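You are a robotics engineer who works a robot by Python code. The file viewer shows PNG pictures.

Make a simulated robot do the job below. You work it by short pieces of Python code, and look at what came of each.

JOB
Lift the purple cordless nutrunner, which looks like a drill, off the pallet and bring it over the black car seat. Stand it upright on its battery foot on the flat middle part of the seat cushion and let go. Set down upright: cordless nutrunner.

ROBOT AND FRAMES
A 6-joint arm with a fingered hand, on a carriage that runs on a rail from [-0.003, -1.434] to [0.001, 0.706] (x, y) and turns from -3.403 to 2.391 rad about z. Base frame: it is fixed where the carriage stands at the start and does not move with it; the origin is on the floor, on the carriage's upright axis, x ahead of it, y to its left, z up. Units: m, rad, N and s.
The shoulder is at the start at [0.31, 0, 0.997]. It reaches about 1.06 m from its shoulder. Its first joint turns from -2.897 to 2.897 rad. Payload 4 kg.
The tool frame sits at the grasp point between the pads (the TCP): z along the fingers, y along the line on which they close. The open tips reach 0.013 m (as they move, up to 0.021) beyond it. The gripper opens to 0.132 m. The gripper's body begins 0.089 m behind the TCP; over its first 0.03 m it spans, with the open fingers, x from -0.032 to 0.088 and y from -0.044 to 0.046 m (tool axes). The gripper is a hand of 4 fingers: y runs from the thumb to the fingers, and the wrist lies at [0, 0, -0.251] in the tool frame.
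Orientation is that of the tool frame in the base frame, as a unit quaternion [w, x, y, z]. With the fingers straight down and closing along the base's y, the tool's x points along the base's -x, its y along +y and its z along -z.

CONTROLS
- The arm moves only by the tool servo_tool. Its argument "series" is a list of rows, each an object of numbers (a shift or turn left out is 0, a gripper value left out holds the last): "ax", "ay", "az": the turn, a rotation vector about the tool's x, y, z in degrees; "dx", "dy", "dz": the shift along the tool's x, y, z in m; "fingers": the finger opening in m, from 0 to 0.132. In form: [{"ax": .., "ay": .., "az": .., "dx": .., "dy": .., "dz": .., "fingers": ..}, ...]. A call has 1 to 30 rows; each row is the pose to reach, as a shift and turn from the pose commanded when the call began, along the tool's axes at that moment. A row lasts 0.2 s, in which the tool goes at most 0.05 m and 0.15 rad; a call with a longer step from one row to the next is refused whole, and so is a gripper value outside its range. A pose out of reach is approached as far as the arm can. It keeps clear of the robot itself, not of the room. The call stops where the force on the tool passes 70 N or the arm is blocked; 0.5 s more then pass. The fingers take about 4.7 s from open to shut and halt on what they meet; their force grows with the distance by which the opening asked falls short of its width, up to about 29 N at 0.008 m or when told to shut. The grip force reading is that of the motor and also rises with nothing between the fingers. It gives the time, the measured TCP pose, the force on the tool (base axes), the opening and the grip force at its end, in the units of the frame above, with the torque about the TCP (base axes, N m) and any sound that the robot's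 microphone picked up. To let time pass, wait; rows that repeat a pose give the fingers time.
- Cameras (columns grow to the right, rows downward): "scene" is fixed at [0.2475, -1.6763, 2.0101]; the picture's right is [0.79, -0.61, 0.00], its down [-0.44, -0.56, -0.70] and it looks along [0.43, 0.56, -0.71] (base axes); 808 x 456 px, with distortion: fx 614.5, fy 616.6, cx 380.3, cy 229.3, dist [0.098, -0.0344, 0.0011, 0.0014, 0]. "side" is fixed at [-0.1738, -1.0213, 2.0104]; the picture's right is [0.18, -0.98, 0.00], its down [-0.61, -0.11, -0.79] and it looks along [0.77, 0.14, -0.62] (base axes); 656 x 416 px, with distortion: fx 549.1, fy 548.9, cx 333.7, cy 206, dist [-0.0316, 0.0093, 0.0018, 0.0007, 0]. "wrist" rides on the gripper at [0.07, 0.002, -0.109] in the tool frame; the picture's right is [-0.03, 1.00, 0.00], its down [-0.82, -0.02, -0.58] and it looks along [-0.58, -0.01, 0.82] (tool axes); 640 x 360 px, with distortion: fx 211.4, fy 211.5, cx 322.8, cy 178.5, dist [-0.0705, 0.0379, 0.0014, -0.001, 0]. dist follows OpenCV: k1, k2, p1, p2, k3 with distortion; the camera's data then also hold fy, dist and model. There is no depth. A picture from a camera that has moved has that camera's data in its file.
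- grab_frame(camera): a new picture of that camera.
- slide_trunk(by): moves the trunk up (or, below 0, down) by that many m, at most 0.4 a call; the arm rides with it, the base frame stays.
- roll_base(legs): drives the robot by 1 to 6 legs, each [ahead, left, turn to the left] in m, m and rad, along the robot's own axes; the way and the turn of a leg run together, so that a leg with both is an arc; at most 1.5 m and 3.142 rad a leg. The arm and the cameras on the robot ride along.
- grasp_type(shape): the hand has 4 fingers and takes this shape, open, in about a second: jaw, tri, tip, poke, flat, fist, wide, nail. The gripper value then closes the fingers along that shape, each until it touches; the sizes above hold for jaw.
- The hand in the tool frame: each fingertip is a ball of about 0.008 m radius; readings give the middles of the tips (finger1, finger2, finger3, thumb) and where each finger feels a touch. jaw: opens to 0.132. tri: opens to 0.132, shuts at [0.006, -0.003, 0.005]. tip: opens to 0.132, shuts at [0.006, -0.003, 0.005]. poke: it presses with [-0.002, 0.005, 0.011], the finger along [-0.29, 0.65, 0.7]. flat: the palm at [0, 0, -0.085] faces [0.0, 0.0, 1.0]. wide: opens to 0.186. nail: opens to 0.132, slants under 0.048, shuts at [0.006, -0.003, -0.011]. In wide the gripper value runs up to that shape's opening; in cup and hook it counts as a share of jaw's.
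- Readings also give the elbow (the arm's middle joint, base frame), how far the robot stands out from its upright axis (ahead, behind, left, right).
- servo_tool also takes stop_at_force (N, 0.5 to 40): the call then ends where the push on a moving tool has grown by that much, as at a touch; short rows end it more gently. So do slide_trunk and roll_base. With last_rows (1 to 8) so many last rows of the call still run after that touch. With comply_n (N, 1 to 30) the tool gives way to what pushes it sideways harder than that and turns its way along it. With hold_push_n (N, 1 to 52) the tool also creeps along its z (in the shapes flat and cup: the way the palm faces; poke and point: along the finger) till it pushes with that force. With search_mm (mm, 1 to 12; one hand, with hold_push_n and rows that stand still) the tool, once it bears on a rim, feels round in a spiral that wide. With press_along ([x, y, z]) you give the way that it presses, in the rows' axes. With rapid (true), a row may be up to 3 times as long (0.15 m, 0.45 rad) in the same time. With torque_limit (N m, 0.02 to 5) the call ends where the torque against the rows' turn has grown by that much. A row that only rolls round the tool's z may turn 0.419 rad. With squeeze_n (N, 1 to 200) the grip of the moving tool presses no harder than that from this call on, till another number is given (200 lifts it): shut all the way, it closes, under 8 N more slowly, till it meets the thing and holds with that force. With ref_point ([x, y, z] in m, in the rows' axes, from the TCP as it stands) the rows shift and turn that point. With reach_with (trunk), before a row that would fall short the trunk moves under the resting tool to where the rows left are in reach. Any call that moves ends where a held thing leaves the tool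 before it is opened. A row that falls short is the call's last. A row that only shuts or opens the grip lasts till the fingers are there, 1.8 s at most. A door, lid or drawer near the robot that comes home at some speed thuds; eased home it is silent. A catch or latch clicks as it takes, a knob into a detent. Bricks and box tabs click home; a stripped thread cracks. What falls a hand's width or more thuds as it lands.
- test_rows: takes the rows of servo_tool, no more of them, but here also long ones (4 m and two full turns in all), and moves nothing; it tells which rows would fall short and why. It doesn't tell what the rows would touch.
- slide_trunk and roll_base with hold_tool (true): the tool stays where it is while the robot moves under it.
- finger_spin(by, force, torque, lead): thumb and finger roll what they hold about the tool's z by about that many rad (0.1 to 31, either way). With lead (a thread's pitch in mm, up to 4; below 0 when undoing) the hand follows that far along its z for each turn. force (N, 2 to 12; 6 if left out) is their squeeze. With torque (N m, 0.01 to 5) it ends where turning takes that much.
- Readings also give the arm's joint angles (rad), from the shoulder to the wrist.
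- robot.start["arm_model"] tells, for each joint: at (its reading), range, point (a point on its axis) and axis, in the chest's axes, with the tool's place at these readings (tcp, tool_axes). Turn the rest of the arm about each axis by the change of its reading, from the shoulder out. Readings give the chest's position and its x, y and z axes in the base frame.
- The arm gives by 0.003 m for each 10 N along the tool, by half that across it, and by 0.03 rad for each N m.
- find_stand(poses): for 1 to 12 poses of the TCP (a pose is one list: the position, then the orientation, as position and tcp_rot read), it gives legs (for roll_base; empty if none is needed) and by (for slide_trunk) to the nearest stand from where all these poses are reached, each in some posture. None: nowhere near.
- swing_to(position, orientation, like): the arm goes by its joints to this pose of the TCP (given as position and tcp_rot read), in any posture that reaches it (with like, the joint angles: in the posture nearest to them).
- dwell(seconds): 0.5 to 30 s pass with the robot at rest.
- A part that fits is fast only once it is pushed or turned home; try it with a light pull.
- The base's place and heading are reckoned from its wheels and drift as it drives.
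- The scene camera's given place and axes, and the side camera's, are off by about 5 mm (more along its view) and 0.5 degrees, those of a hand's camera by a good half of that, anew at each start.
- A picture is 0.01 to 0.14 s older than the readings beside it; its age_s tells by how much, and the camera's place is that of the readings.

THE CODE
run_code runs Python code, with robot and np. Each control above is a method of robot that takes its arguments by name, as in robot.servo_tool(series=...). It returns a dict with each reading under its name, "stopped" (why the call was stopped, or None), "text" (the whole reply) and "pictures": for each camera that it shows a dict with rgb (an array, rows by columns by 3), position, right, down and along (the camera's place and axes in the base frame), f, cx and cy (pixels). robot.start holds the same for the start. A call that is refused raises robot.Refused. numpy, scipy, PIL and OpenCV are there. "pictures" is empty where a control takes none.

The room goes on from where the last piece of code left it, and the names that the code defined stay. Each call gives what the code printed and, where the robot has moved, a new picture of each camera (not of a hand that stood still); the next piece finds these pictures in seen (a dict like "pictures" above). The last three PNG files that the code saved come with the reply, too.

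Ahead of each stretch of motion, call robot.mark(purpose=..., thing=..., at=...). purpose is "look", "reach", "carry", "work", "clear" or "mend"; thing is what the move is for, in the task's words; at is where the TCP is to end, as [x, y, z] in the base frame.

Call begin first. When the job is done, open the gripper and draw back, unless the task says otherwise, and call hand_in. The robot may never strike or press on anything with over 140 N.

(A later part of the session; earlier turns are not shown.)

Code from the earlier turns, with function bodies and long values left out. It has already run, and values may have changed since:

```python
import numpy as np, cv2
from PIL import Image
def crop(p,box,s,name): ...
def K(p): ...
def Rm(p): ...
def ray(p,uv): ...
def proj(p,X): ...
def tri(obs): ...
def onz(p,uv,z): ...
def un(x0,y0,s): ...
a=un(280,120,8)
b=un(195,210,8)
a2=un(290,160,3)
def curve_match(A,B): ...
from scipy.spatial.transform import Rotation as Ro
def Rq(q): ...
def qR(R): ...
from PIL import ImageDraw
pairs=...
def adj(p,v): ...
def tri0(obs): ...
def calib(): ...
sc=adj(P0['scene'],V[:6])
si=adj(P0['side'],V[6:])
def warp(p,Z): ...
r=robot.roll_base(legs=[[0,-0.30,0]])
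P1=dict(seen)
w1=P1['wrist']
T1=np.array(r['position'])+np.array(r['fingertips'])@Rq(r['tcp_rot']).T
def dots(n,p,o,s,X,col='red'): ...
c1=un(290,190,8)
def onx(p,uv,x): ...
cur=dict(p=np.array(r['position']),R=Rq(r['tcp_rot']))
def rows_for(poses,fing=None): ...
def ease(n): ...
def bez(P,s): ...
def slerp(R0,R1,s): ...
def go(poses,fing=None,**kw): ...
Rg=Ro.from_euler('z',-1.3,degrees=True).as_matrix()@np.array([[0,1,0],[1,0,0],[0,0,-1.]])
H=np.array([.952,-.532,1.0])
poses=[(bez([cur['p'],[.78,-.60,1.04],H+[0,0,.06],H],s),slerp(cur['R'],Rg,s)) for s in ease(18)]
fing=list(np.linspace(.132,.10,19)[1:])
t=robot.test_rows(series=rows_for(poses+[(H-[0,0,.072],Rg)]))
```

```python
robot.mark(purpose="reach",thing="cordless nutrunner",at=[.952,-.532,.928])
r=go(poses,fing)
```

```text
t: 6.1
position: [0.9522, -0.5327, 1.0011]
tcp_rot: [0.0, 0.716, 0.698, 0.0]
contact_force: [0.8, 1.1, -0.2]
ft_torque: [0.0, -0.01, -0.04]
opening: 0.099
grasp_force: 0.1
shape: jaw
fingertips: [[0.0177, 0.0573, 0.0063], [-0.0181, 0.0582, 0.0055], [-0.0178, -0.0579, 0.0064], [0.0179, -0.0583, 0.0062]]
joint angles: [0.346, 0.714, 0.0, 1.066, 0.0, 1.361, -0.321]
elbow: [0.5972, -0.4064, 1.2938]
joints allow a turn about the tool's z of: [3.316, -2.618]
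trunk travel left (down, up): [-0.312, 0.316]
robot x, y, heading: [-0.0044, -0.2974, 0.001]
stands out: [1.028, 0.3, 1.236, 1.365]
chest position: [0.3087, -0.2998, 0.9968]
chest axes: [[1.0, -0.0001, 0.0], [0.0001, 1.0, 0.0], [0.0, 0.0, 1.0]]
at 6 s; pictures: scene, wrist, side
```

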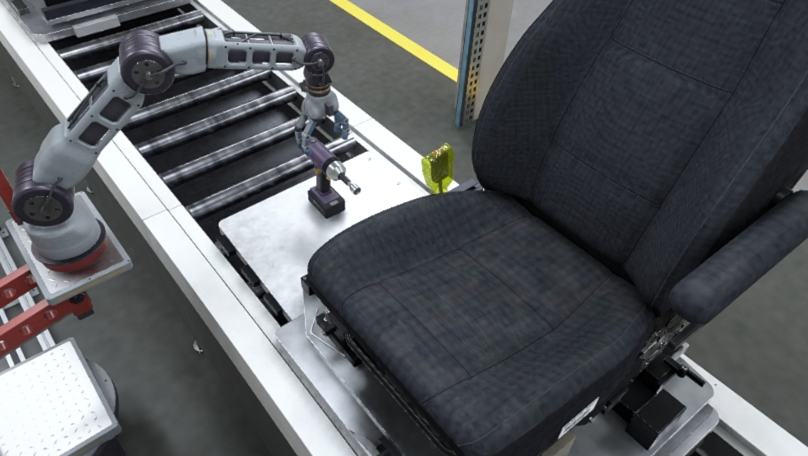

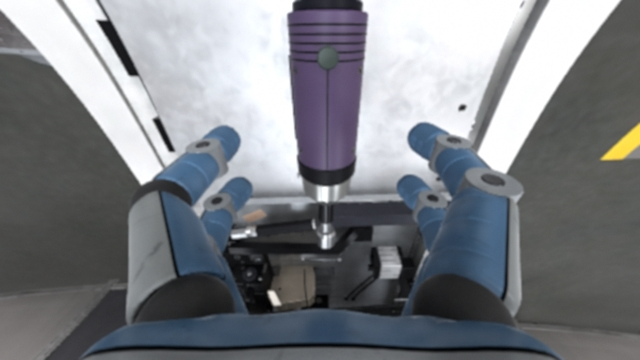

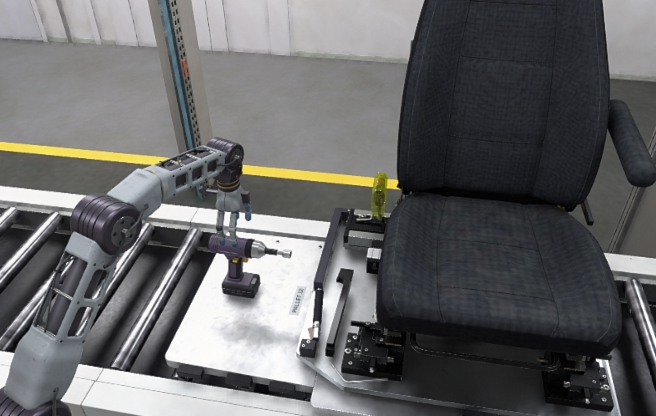

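```python
P2=dict(seen);w2=P2['wrist']
print(tri([(sc,a(264,166)),(si,b(192,212)),(w2,(328,57))]))
print(tri([(w1,c1(85,805)),(w2,(327,244))]))
for l,rr in [((288,20),(367,20)),((292,90),(361,90)),((298,160),(355,160))]:
    A=onz(w2,l,.935);B=onz(w2,rr,.935);print((A+B)/2,np.linalg.norm(A-B))
print(onz(w2,(327,240),.931),onz(w2,(328,57),.961))
T2=np.array(r['position'])+np.array(r['fingertips'])@Rq(r['tcp_rot']).T
crop(w2,(180,0,480,270),4,'c.png');dots('c.png',w2,(180,0),4,T2)
dots('c.png',w2,(180,0),4,[np.array([.952,-.532,.931])+Rg[:,0]*k for k in np.arange(-.16,.08,.02)],'lime')
```

```text
(array([ 0.956 , -0.4751,  0.9593]), [[0.6, 0.1], [0.0, -0.2], [-2.6, -1.7]])
(array([ 0.9485, -0.696 ,  0.9303]), [[-0.7, 1.0], [-0.5, -1.4]])
[ 0.95856939 -0.45570678  0.935     ] 0.05356306191467555
[ 0.95602217 -0.5014131   0.935     ] 0.054727443779886975
[ 0.95345957 -0.56567854  0.935     ] 0.05472110388189607
[ 0.94937407 -0.68967766  0.931     ] [ 0.95759747 -0.47593139  0.961     ]
at 6 s; pictures: c.png
```

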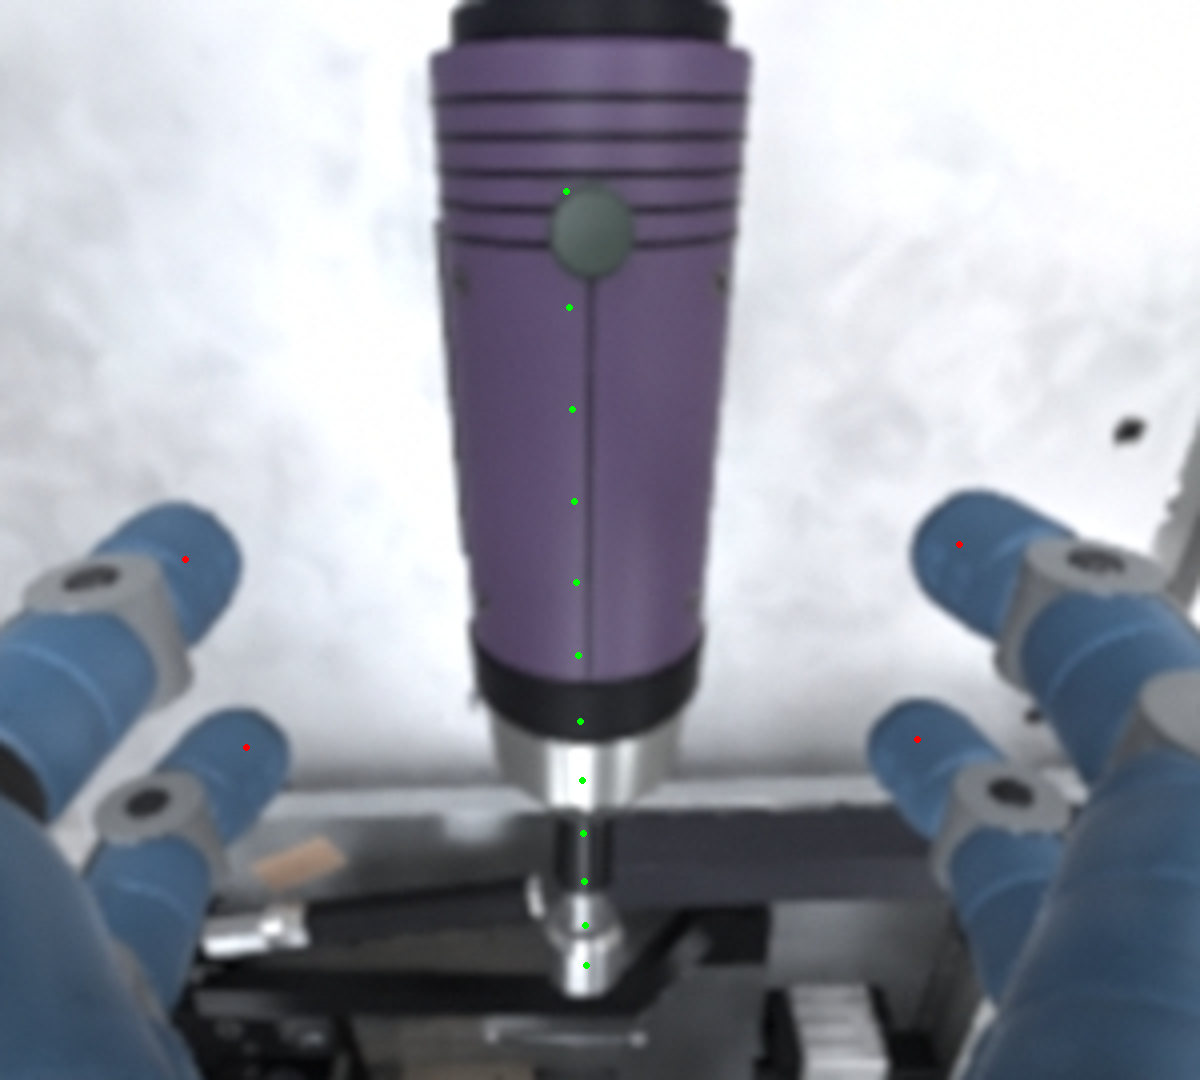

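```python
Rg=Ro.from_euler('z',-2.3,degrees=True).as_matrix()@np.array([[0,1,0],[1,0,0],[0,0,-1.]])
G=np.array([.9543,-.5305,.924])
robot.mark(purpose="reach",thing="cordless nutrunner",at=G.tolist())
p0,R0=cur['p'],cur['R']
poses=[(bez([p0,G+[0,0,.04],G],s),slerp(R0,Rg,min(1,2*s))) for s in ease(7)]
fing=list(np.linspace(.10,.078,8)[1:])
poses+=[(G,Rg)]*3;fing+=[0,0,0]
r=go(poses,fing)
```

```text
t: 10.2
position: [0.9534, -0.5304, 0.9226]
tcp_rot: [-0.001, 0.721, 0.693, 0.0]
contact_force: [-0.7, 0.5, -2.5]
mean force: [-0.58, -0.11, -0.27]
ft_torque: [-0.03, 0.02, 0.05]
opening: 0.0464
grasp_force: 28.8
shape: jaw
fingertips: [[0.0179, 0.031, 0.005], [-0.0181, 0.031, 0.0042], [-0.0175, -0.0295, 0.0049], [0.0176, -0.0301, 0.0051]]
touch: [[0.0179, 0.0276, 0.004], [-0.0186, 0.0265, 0.0043], [-0.0179, -0.0262, 0.0041], [0.0176, -0.0257, 0.0038]]
joint angles: [0.342, 0.761, 0.0, 1.189, 0.0, 1.194, -0.302]
elbow: [0.6096, -0.4102, 1.2757]
joints allow a turn about the tool's z of: [3.316, -2.618]
trunk travel left (down, up): [-0.312, 0.316]
robot x, y, heading: [-0.0044, -0.2974, 0.001]
stands out: [1.022, 0.3, 1.236, 1.365]
chest position: [0.3089, -0.2999, 0.9967]
chest axes: [[1.0, -0.0001, -0.0002], [0.0001, 1.0, 0.0001], [0.0002, -0.0001, 1.0]]
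at 10 s; pictures: scene, wrist, side
```

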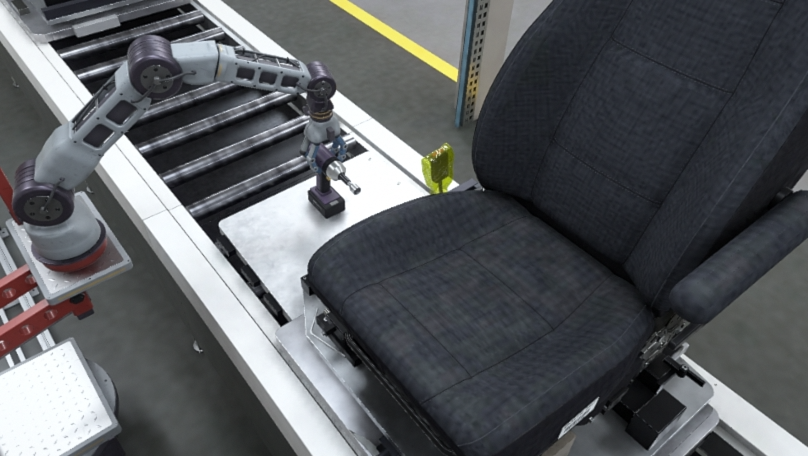

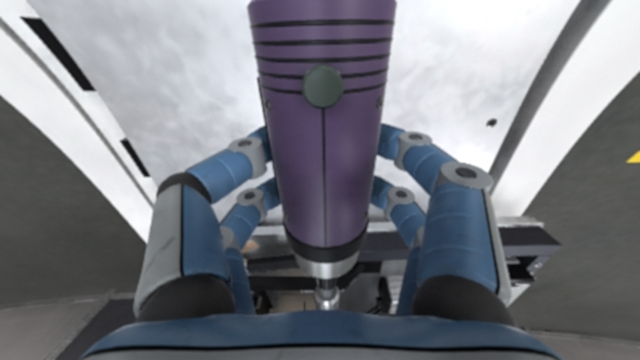

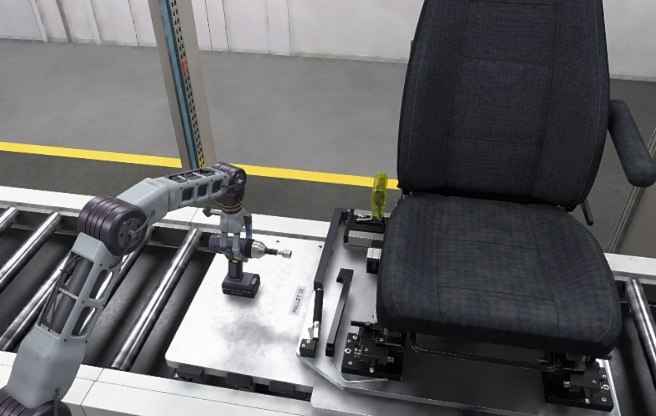

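```python
P3=dict(seen);r3=r
print('left bolster');curve_match([(70,325),(110,265),(170,220),(250,178),(330,143)],[(165,580),(135,510),(133,420),(137,330),(147,230),(165,160),(200,115)])
print('right bolster');curve_match([(600,815),(700,742),(800,668),(900,598),(1000,520)],[(955,685),(1000,620),(1000,530),(985,440),(960,350),(915,265),(860,200)])
print('buckle',tri([(sc,(438,150)),(si,(381,176))]))
print('back seam',tri([(sc,a2(1113,133)),(si,(547,64))]),tri([(sc,(611,39)),(si,(451,55))]))
for n,p,cam in [('a.png',P3['scene'],sc),('b.png',P3['side'],si)]:
    im=np.asarray(p['rgb']).astype(float)/255
    Image.fromarray((im**.6*255).astype(np.uint8)).resize((im.shape[1]*2,im.shape[0]*2),Image.BICUBIC).save(n)
    for x,col in[(1.0,'lime'),(1.05,'yellow'),(1.1,'red')]:
        dots(n,cam,(0,0),2,[[x,-.99,z] for z in np.arange(1.15,1.75,.05)],col)
crop(P3['side'],(195,205,315,305),8,'c.png')
```

```text
left bolster
(70, 325) (array([ 0.6177, -1.009 ,  1.1437]), [[-0.0, 0.0], [-0.0, -0.0]])
(110, 265) (array([ 0.6564, -0.9981,  1.1635]), [[-0.0, -0.0], [-0.0, 0.0]])
(170, 220) (array([ 0.7058, -0.9938,  1.1693]), [[0.0, -0.1], [0.0, 0.1]])
(250, 178) (array([ 0.7721, -0.9907,  1.1643]), [[-0.0, 0.1], [-0.0, -0.0]])
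(330, 143) (array([ 0.8413, -0.989 ,  1.1547]), [[-0.0, 0.0], [-0.0, 0.0]])
right bolster
(600, 815) (array([ 0.6446, -1.438 ,  1.1553]), [[-0.0, 0.0], [-0.0, 0.0]])
(700, 742) (array([ 0.7064, -1.4439,  1.1658]), [[-0.0, -0.0], [-0.0, 0.0]])
(800, 668) (array([ 0.7769, -1.4467,  1.167 ]), [[0.0, -0.1], [-0.0, 0.1]])
(900, 598) (array([ 0.8591, -1.4475,  1.1551]), [[0.0, -0.1], [-0.0, 0.1]])
(1000, 520) (array([ 0.9641, -1.4412,  1.1287]), [[-0.0, -0.0], [-0.0, 0.0]])
buckle (array([ 0.9891, -0.9351,  1.2001]), [[0.3, -1.5], [0.3, 1.2]])
back seam (array([ 1.0539, -1.3425,  1.427 ]), [[1.6, -59.7], [17.1, 34.8]]) (array([ 1.2724, -1.0829,  1.42  ]), [[0.6, -2.3], [0.2, 1.6]])
at 10 s; pictures: a.png, b.png, c.png
```

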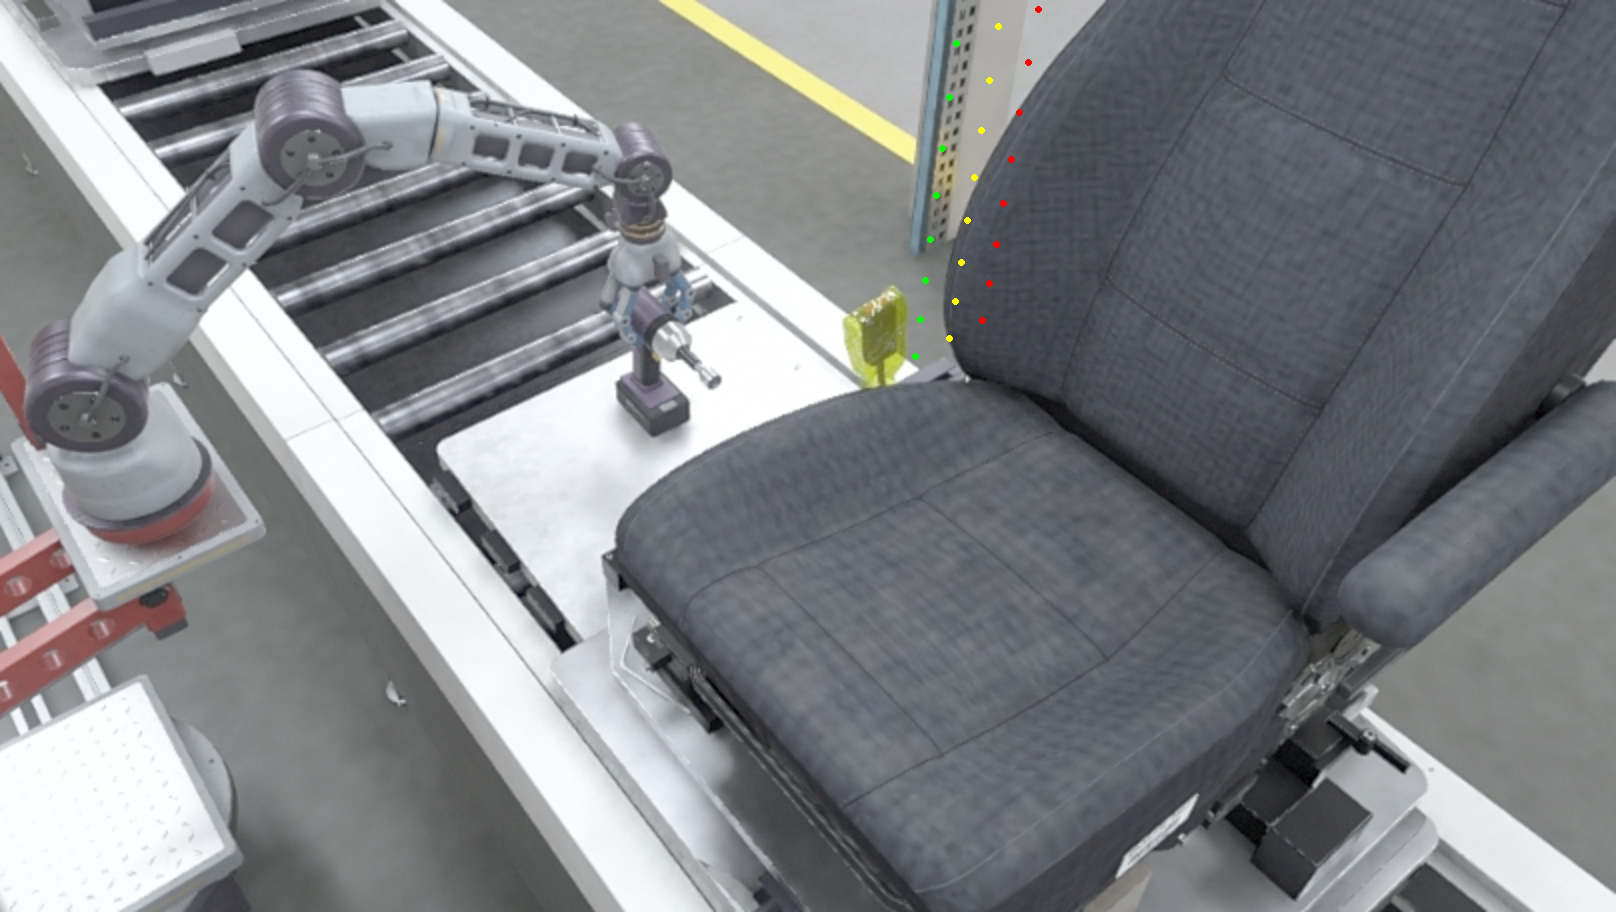

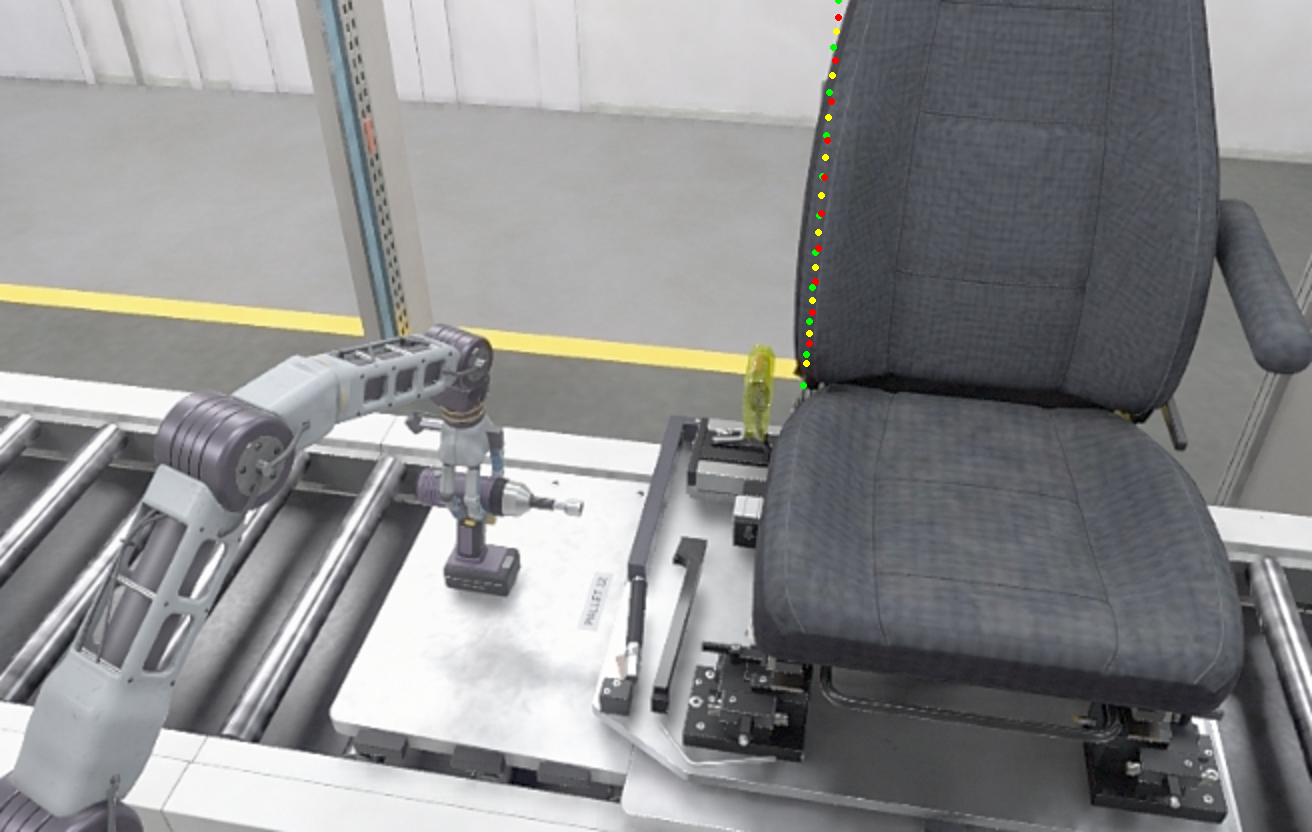

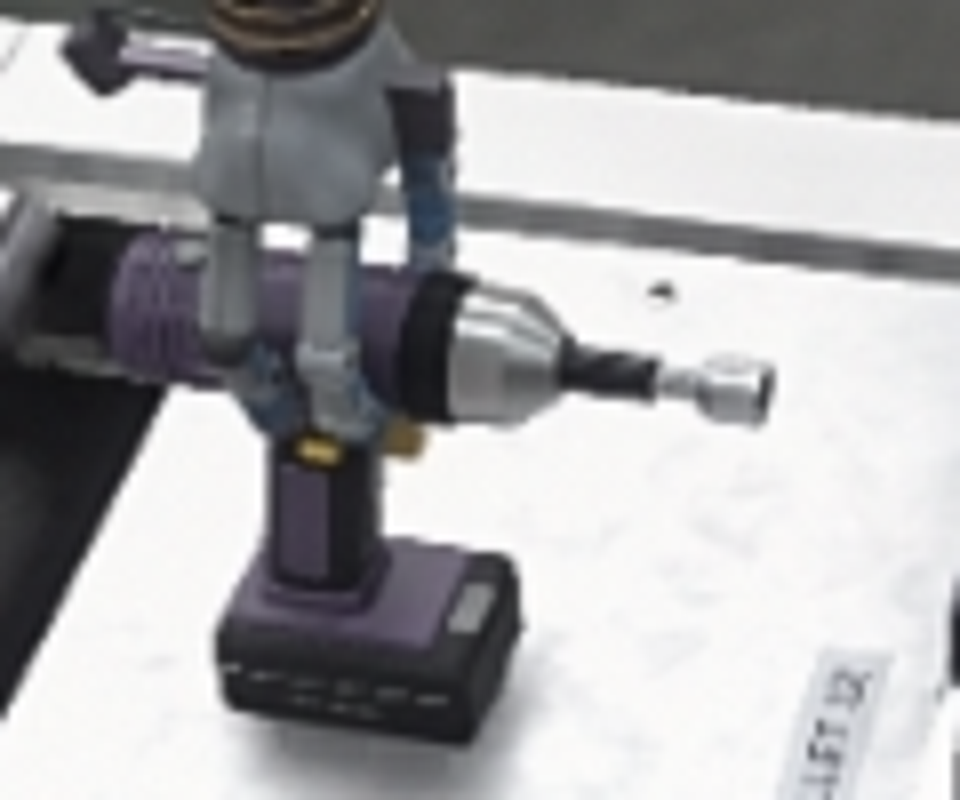

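```python
robot.mark(purpose="carry",thing="cordless nutrunner",at=[.90,-.5305,1.40])
L=np.array([.90,-.5305,1.10])
r=go([(bez([G,G+[0,0,.09],L],s),Rg) for s in ease(11)])
```

```text
t: 12.9
position: [0.9007, -0.5309, 1.1032]
tcp_rot: [0.0, 0.722, 0.692, -0.001]
contact_force: [-0.5, 0.4, -13.3]
ft_torque: [-0.08, -0.02, -0.01]
opening: 0.0467
grasp_force: 28.8
shape: jaw
fingertips: [[0.0179, 0.031, 0.005], [-0.0181, 0.031, 0.0042], [-0.0175, -0.0295, 0.0049], [0.0176, -0.0301, 0.0051]]
touch: [[0.0179, 0.0275, 0.0037], [-0.0184, 0.0267, 0.0043], [-0.0178, -0.0258, 0.0045], [0.0174, -0.0266, 0.0044]]
joint angles: [0.372, 0.555, 0.0, 1.075, -0.002, 1.511, -0.33]
elbow: [0.5472, -0.3929, 1.3368]
joints allow a turn about the tool's z of: [3.316, -2.618]
trunk travel left (down, up): [-0.312, 0.316]
robot x, y, heading: [-0.0044, -0.2974, 0.001]
stands out: [0.969, 0.3, 1.236, 1.365]
chest position: [0.309, -0.2999, 0.9966]
chest axes: [[1.0, -0.0001, -0.0004], [0.0001, 1.0, 0.0001], [0.0004, -0.0001, 1.0]]
at 13 s; pictures: scene, wrist, side
```

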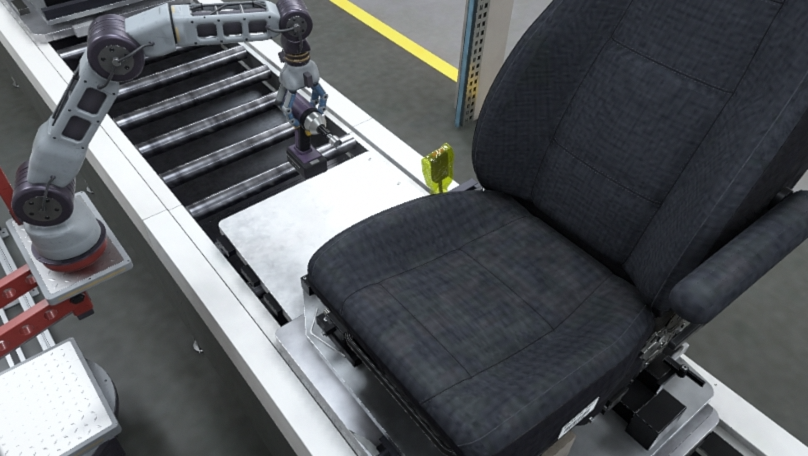

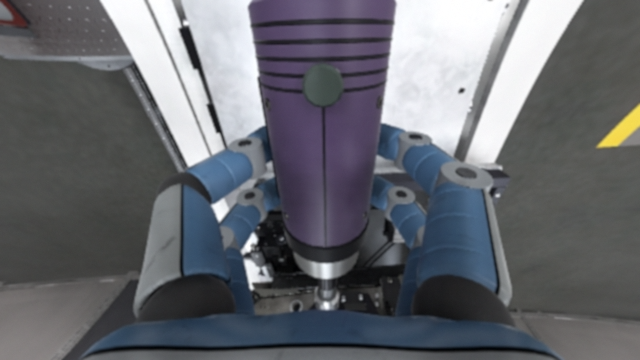

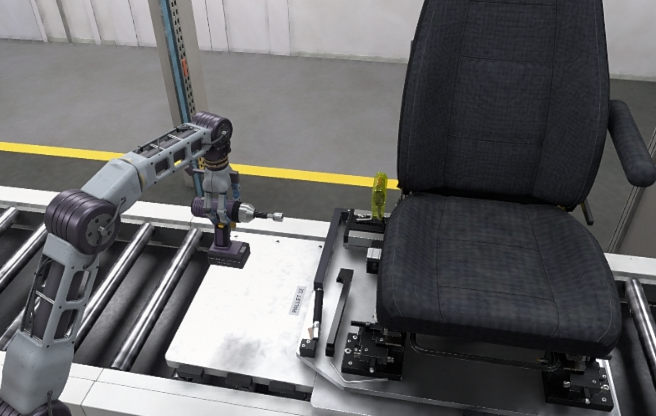

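```python
robot.mark(purpose="carry",thing="cordless nutrunner",at=[.90,-.5305,1.40])
r=robot.slide_trunk(by=0.295);print(r['text'])
```

```text
t: 15.5
position: [0.8995, -0.5304, 1.2764]
tcp_rot: [0.0, 0.722, 0.692, -0.001]
contact_force: [-0.3, 0.4, -13.2]
ft_torque: [-0.04, 0.02, -0.06]
opening: 0.0467
grasp_force: 29.1
shape: jaw
fingertips: [[0.0179, 0.031, 0.005], [-0.0181, 0.031, 0.0042], [-0.0175, -0.0295, 0.0049], [0.0176, -0.0301, 0.0051]]
touch: [[0.0177, 0.0273, 0.004], [-0.0179, 0.0277, 0.0045], [-0.0183, -0.0258, 0.0038], [0.018, -0.0263, 0.0038]]
joint angles: [0.333, 0.81, 0.0, 0.611, -0.002, 1.721, -0.293]
elbow: [0.5543, -0.4072, 1.4318]
out of reach, approached as far as the arm can: row 1
trunk travel left (down, up): [-0.486, 0.142]
robot x, y, heading: [-0.0043, -0.2974, 0.001]
stands out: [0.969, 0.3, 1.236, 1.365]
chest position: [0.24, -0.3003, 1.1681]
chest axes: [[1.0, -0.0001, -0.0003], [0.0001, 1.0, 0.0001], [0.0003, -0.0001, 1.0]]
at 16 s; pictures: scene, wrist, side
```

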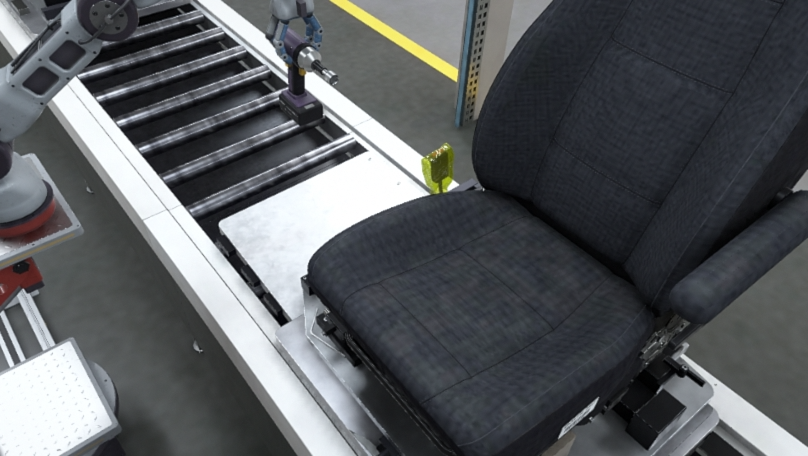

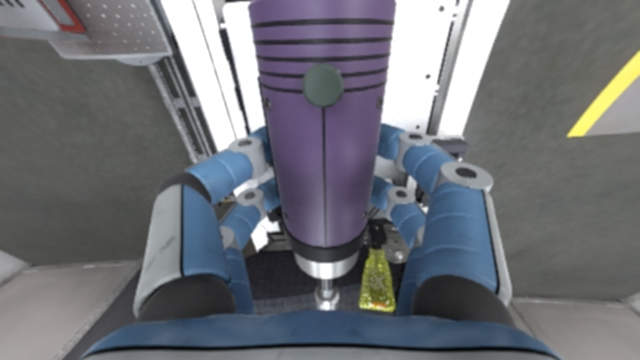

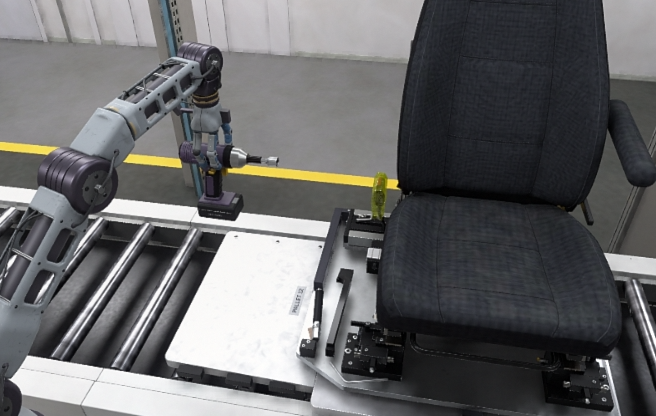

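```python
cur.update(p=np.array(r['position']),R=Rq(r['tcp_rot']))
for q in [(.85,-.32,1.385),(.86,-.32,1.39),(.94,-.32,1.255),(.94,-.32,1.28),(.94,-.32,1.30),(.94,-.53,1.255)]:
    print(q,robot.test_rows(series=rows_for([(np.array(q),Rg)]))['text'].split('fingertips')[0])
xs=np.arange(.76,1.10,.002);ys=np.arange(-1.30,-1.14,.002)
XX,YY=np.meshgrid(xs,ys,indexing='ij')
base=np.interp(XX,[.74,.8,.86,.89,.92,.95,1.1],[1.121,1.107,1.095,1.09,1.086,1.085,1.083])
dz=np.arange(-.008,.008,.0005);sco=[]
for d in dz:
    A=warp(sc,base+d);B=warp(si,base+d);Gs=lambda m:cv2.GaussianBlur(m.sum(2)[:,12:-12].sum(1)[:,None],(0,0),3)[:,0]
    sco.append(Gs(A*B)/np.sqrt(Gs(A*A)*Gs(B*B)))
sco=np.array(sco);print(np.c_[xs,base[:,0]+dz[sco.argmax(0)],sco.max(0)][::6].round(4))
```

```text
(0.85, -0.32, 1.385) every row is in reach

(0.86, -0.32, 1.39) every row is in reach

(0.94, -0.32, 1.255) every row is in reach

(0.94, -0.32, 1.28) every row is in reach

(0.94, -0.32, 1.3) every row is in reach

(0.94, -0.53, 1.255) would fall short: row 1 (row 1: the arm is stretched; short by 0.013 m and 0.0 rad; no clear posture reaches the last pose from here; it does with the tool turned by [-0.017, -0.524, 0.0] rad about the base axes; with reach_with the robot looks for a place from which the rows are in reach)

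[[0.76   1.1158 0.9301]
 [0.772  1.1125 0.9597]
 [0.784  1.1097 0.974 ]
 [0.796  1.1069 0.971 ]
 [0.808  1.1039 0.972 ]
 [0.82   1.1015 0.965 ]
 [0.832  1.0996 0.955 ]
 [0.844  1.0972 0.9604]
 [0.856  1.0953 0.9721]
 [0.868  1.0932 0.9755]
 [0.88   1.0917 0.9795]
 [0.892  1.0892 0.9422]
 [0.904  1.0861 0.9045]
 [0.916  1.084  0.9345]
 [0.928  1.0842 0.9505]
 [0.94   1.0858 0.9689]
 [0.952  1.085  0.9778]
 [0.964  1.0848 0.9792]
 [0.976  1.0847 0.9779]
 [0.988  1.0845 0.9645]
 [1.     1.0843 0.9698]
 [1.012  1.0842 0.9655]
 [1.024  1.084  0.9781]
 [1.036  1.0839 0.9765]
 [1.048  1.0842 0.9534]
 [1.06   1.084  0.954 ]
 [1.072  1.0824 0.8892]
 [1.084  1.0792 0.6622]
 [1.096  1.0901 0.9271]]
at 16 s; pictures: scene, wrist, side
```

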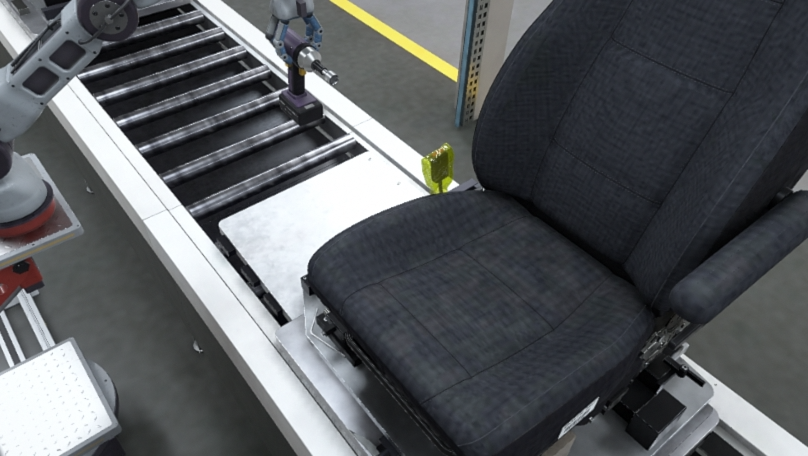

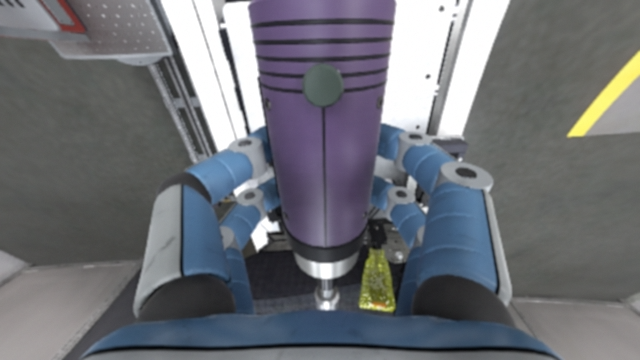

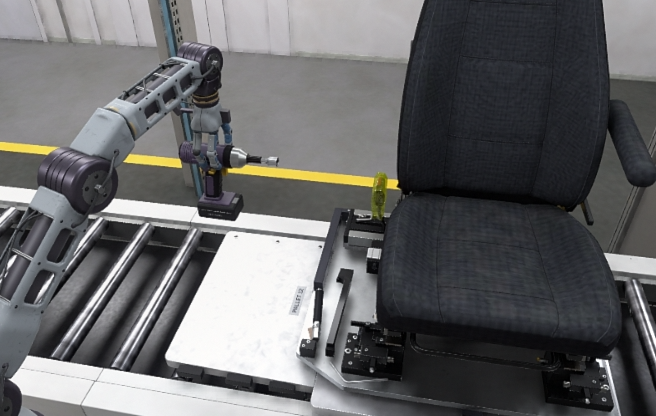

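```python
C=np.array([.86,-.62,1.385])
robot.mark(purpose="carry",thing="cordless nutrunner",at=C.tolist())
r=robot.roll_base(legs=[[0,-0.30,0]],hold_tool=True);print(r['text'])
cur.update(p=np.array(r['position']),R=Rq(r['tcp_rot']))
if not r['stopped'] and r['chest position'][1]<-.55:
    p0=cur['p'];poses=[(bez([p0,C],s),cur['R']) for s in ease(9)]
    t=robot.test_rows(series=rows_for(poses))['text'];print(t)
    if t.startswith('every'):r=go(poses)
```

```text
t: 22.0
position: [0.9008, -0.5243, 1.2753]
tcp_rot: [0.0, 0.721, 0.693, -0.001]
contact_force: [-0.2, 0.9, -13.3]
ft_torque: [-0.03, 0.01, 0.01]
opening: 0.0467
grasp_force: 29.0
shape: jaw
fingertips: [[0.0179, 0.031, 0.005], [-0.0181, 0.031, 0.0042], [-0.0175, -0.0295, 0.0049], [0.0176, -0.0301, 0.0051]]
touch: [[0.0178, 0.0271, 0.0038], [-0.0178, 0.027, 0.0034], [-0.018, -0.0262, 0.0038], [0.0183, -0.0264, 0.004]]
joint angles: [-0.106, 0.658, 0.0, 0.894, -0.002, 1.592, 0.148]
elbow: [0.5298, -0.5665, 1.4782]
trunk travel left (down, up): [-0.484, 0.144]
robot x, y, heading: [-0.0047, -0.5958, -0.002]
stands out: [0.969, 0.3, 1.532, 1.069]
chest position: [0.241, -0.5953, 1.169]
chest axes: [[1.0, 0.0006, -0.0004], [-0.0006, 1.0, 0.0], [0.0004, 0.0, 1.0]]
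every row is in reach
fingertips at the last pose, as now bent (base frame): [[0.891, -0.605, 1.379], [0.89, -0.641, 1.379], [0.829, -0.638, 1.379], [0.83, -0.602, 1.379]]
t: 25.0
position: [0.8602, -0.6215, 1.385]
tcp_rot: [0.0, 0.721, 0.693, -0.001]
contact_force: [1.0, -0.6, -12.8]
ft_torque: [-0.02, -0.01, -0.03]
opening: 0.0467
grasp_force: 28.8
shape: jaw
fingertips: [[0.0179, 0.031, 0.005], [-0.0181, 0.031, 0.0042], [-0.0175, -0.0295, 0.0049], [0.0176, -0.0301, 0.0051]]
touch: [[0.0178, 0.0267, 0.0042], [-0.0181, 0.0266, 0.0028], [-0.0184, -0.0262, 0.0042], [0.0184, -0.0256, 0.0042]]
joint angles: [0.042, 0.586, 0.0, 0.719, -0.002, 1.836, 0.0]
elbow: [0.5097, -0.609, 1.4997]
joints allow a turn about the tool's z of: [2.967, -2.967]
trunk travel left (down, up): [-0.484, 0.144]
robot x, y, heading: [-0.0046, -0.5958, -0.002]
stands out: [0.928, 0.3, 1.532, 1.068]
chest position: [0.2411, -0.5954, 1.169]
chest axes: [[1.0, 0.0005, -0.0004], [-0.0005, 1.0, 0.0], [0.0004, 0.0, 1.0]]
at 25 s; pictures: scene, wrist, side
```

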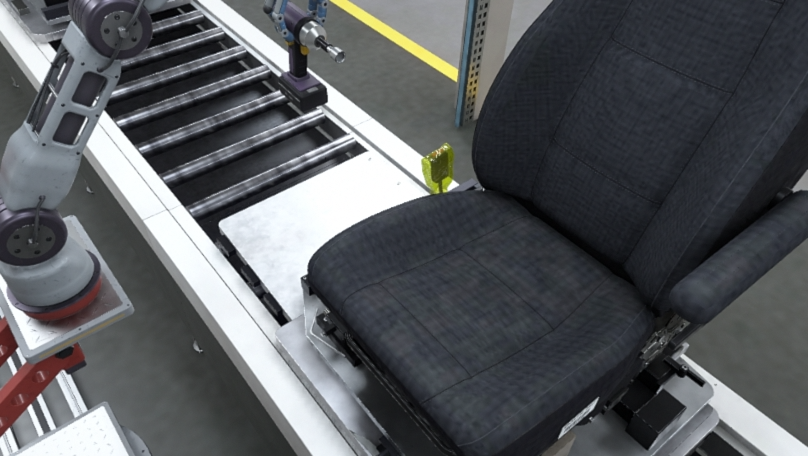

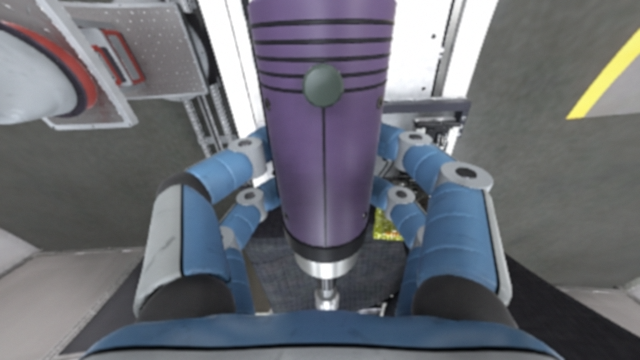

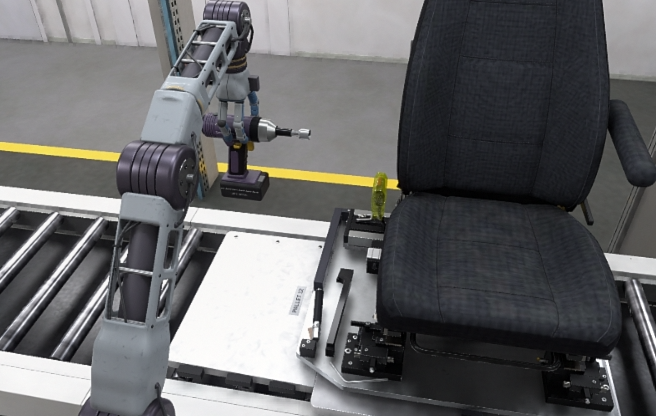

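```python
robot.mark(purpose="carry",thing="cordless nutrunner",at=[.86,-1.20,1.385])
r=robot.roll_base(legs=[[0,-0.58,0]]);print(r['text'])
cur.update(p=np.array(r['position']),R=Rq(r['tcp_rot']))
```

```text
t: 28.4
position: [0.8571, -1.2057, 1.3836]
tcp_rot: [0.0, 0.721, 0.693, -0.001]
contact_force: [1.0, 0.7, -13.0]
ft_torque: [-0.05, 0.04, -0.06]
opening: 0.0467
grasp_force: 29.0
shape: jaw
fingertips: [[0.0179, 0.031, 0.005], [-0.0181, 0.031, 0.0042], [-0.0175, -0.0295, 0.0049], [0.0176, -0.0301, 0.0051]]
touch: [[0.0181, 0.0268, 0.0043], [-0.0186, 0.0277, 0.0047], [-0.0183, -0.026, 0.0037], [0.0181, -0.0268, 0.0044]]
joint angles: [0.04, 0.59, 0.0, 0.717, -0.002, 1.836, 0.0]
elbow: [0.504, -1.1921, 1.4989]
trunk travel left (down, up): [-0.484, 0.144]
robot x, y, heading: [-0.0021, -1.1828, -0.001]
stands out: [0.928, 0.3, 2.117, 0.484]
chest position: [0.2383, -1.1802, 1.1689]
chest axes: [[1.0, 0.0006, -0.0005], [-0.0006, 1.0, 0.0], [0.0005, 0.0, 1.0]]
at 28 s; pictures: scene, wrist, side
```

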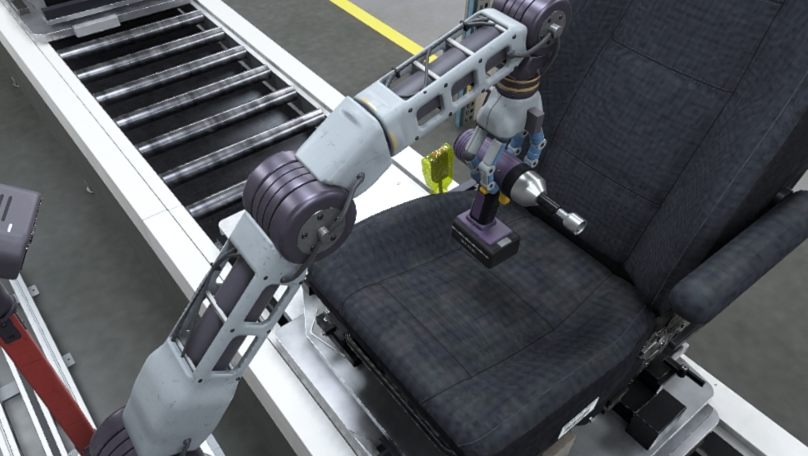

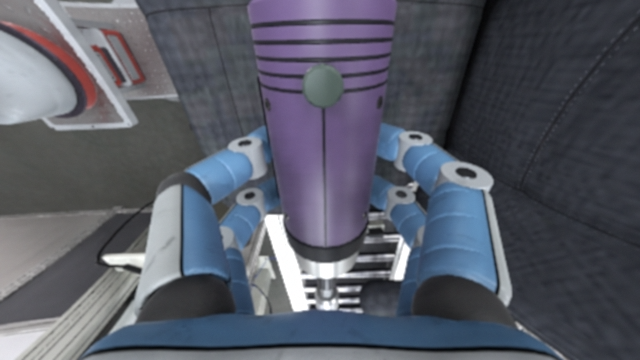

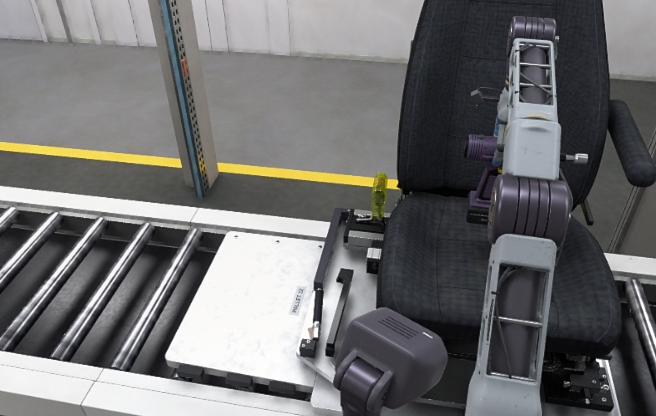

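```python
P4=dict(seen)
Xn=np.array([tri0([(sc,u),(si,w)]) for u,w in pairs[:6]]+[[.922,-.4709,.7533]])
Xt=(Xn-np.array(r3['position']))@Rq(r3['tcp_rot'])
Xw=Xt@cur['R'].T+cur['p'];print(Xw.round(4))
crop(P4['scene'],(435,115,600,280),6,'a.png');dots('a.png',sc,(435,115),6,Xw)
crop(P4['side'],(450,115,600,240),7,'b.png');dots('b.png',si,(450,115),7,Xw)
seam=[tri0([(sc,u),(si,w)]) for u,w in pairs[6:]]
crop(P4['wrist'],(120,0,520,220),3,'c.png')
dots('c.png',P4['wrist'],(120,0),3,seam+[[x,-1.0945,1.076] for x in (.95,.98)]+[seam[0]*(1-k)+seam[1]*k+[0,0,.006] for k in (.25,.5,.75)])
```

```text
[[ 0.8573 -1.1512  1.4219]
 [ 0.8516 -1.3667  1.3921]
 [ 0.8312 -1.2006  1.3564]
 [ 0.8556 -1.2422  1.2553]
 [ 0.8239 -1.2459  1.2132]
 [ 0.8532 -1.2905  1.3923]
 [ 0.8257 -1.1467  1.2141]]
at 28 s; pictures: a.png, b.png, c.png
```

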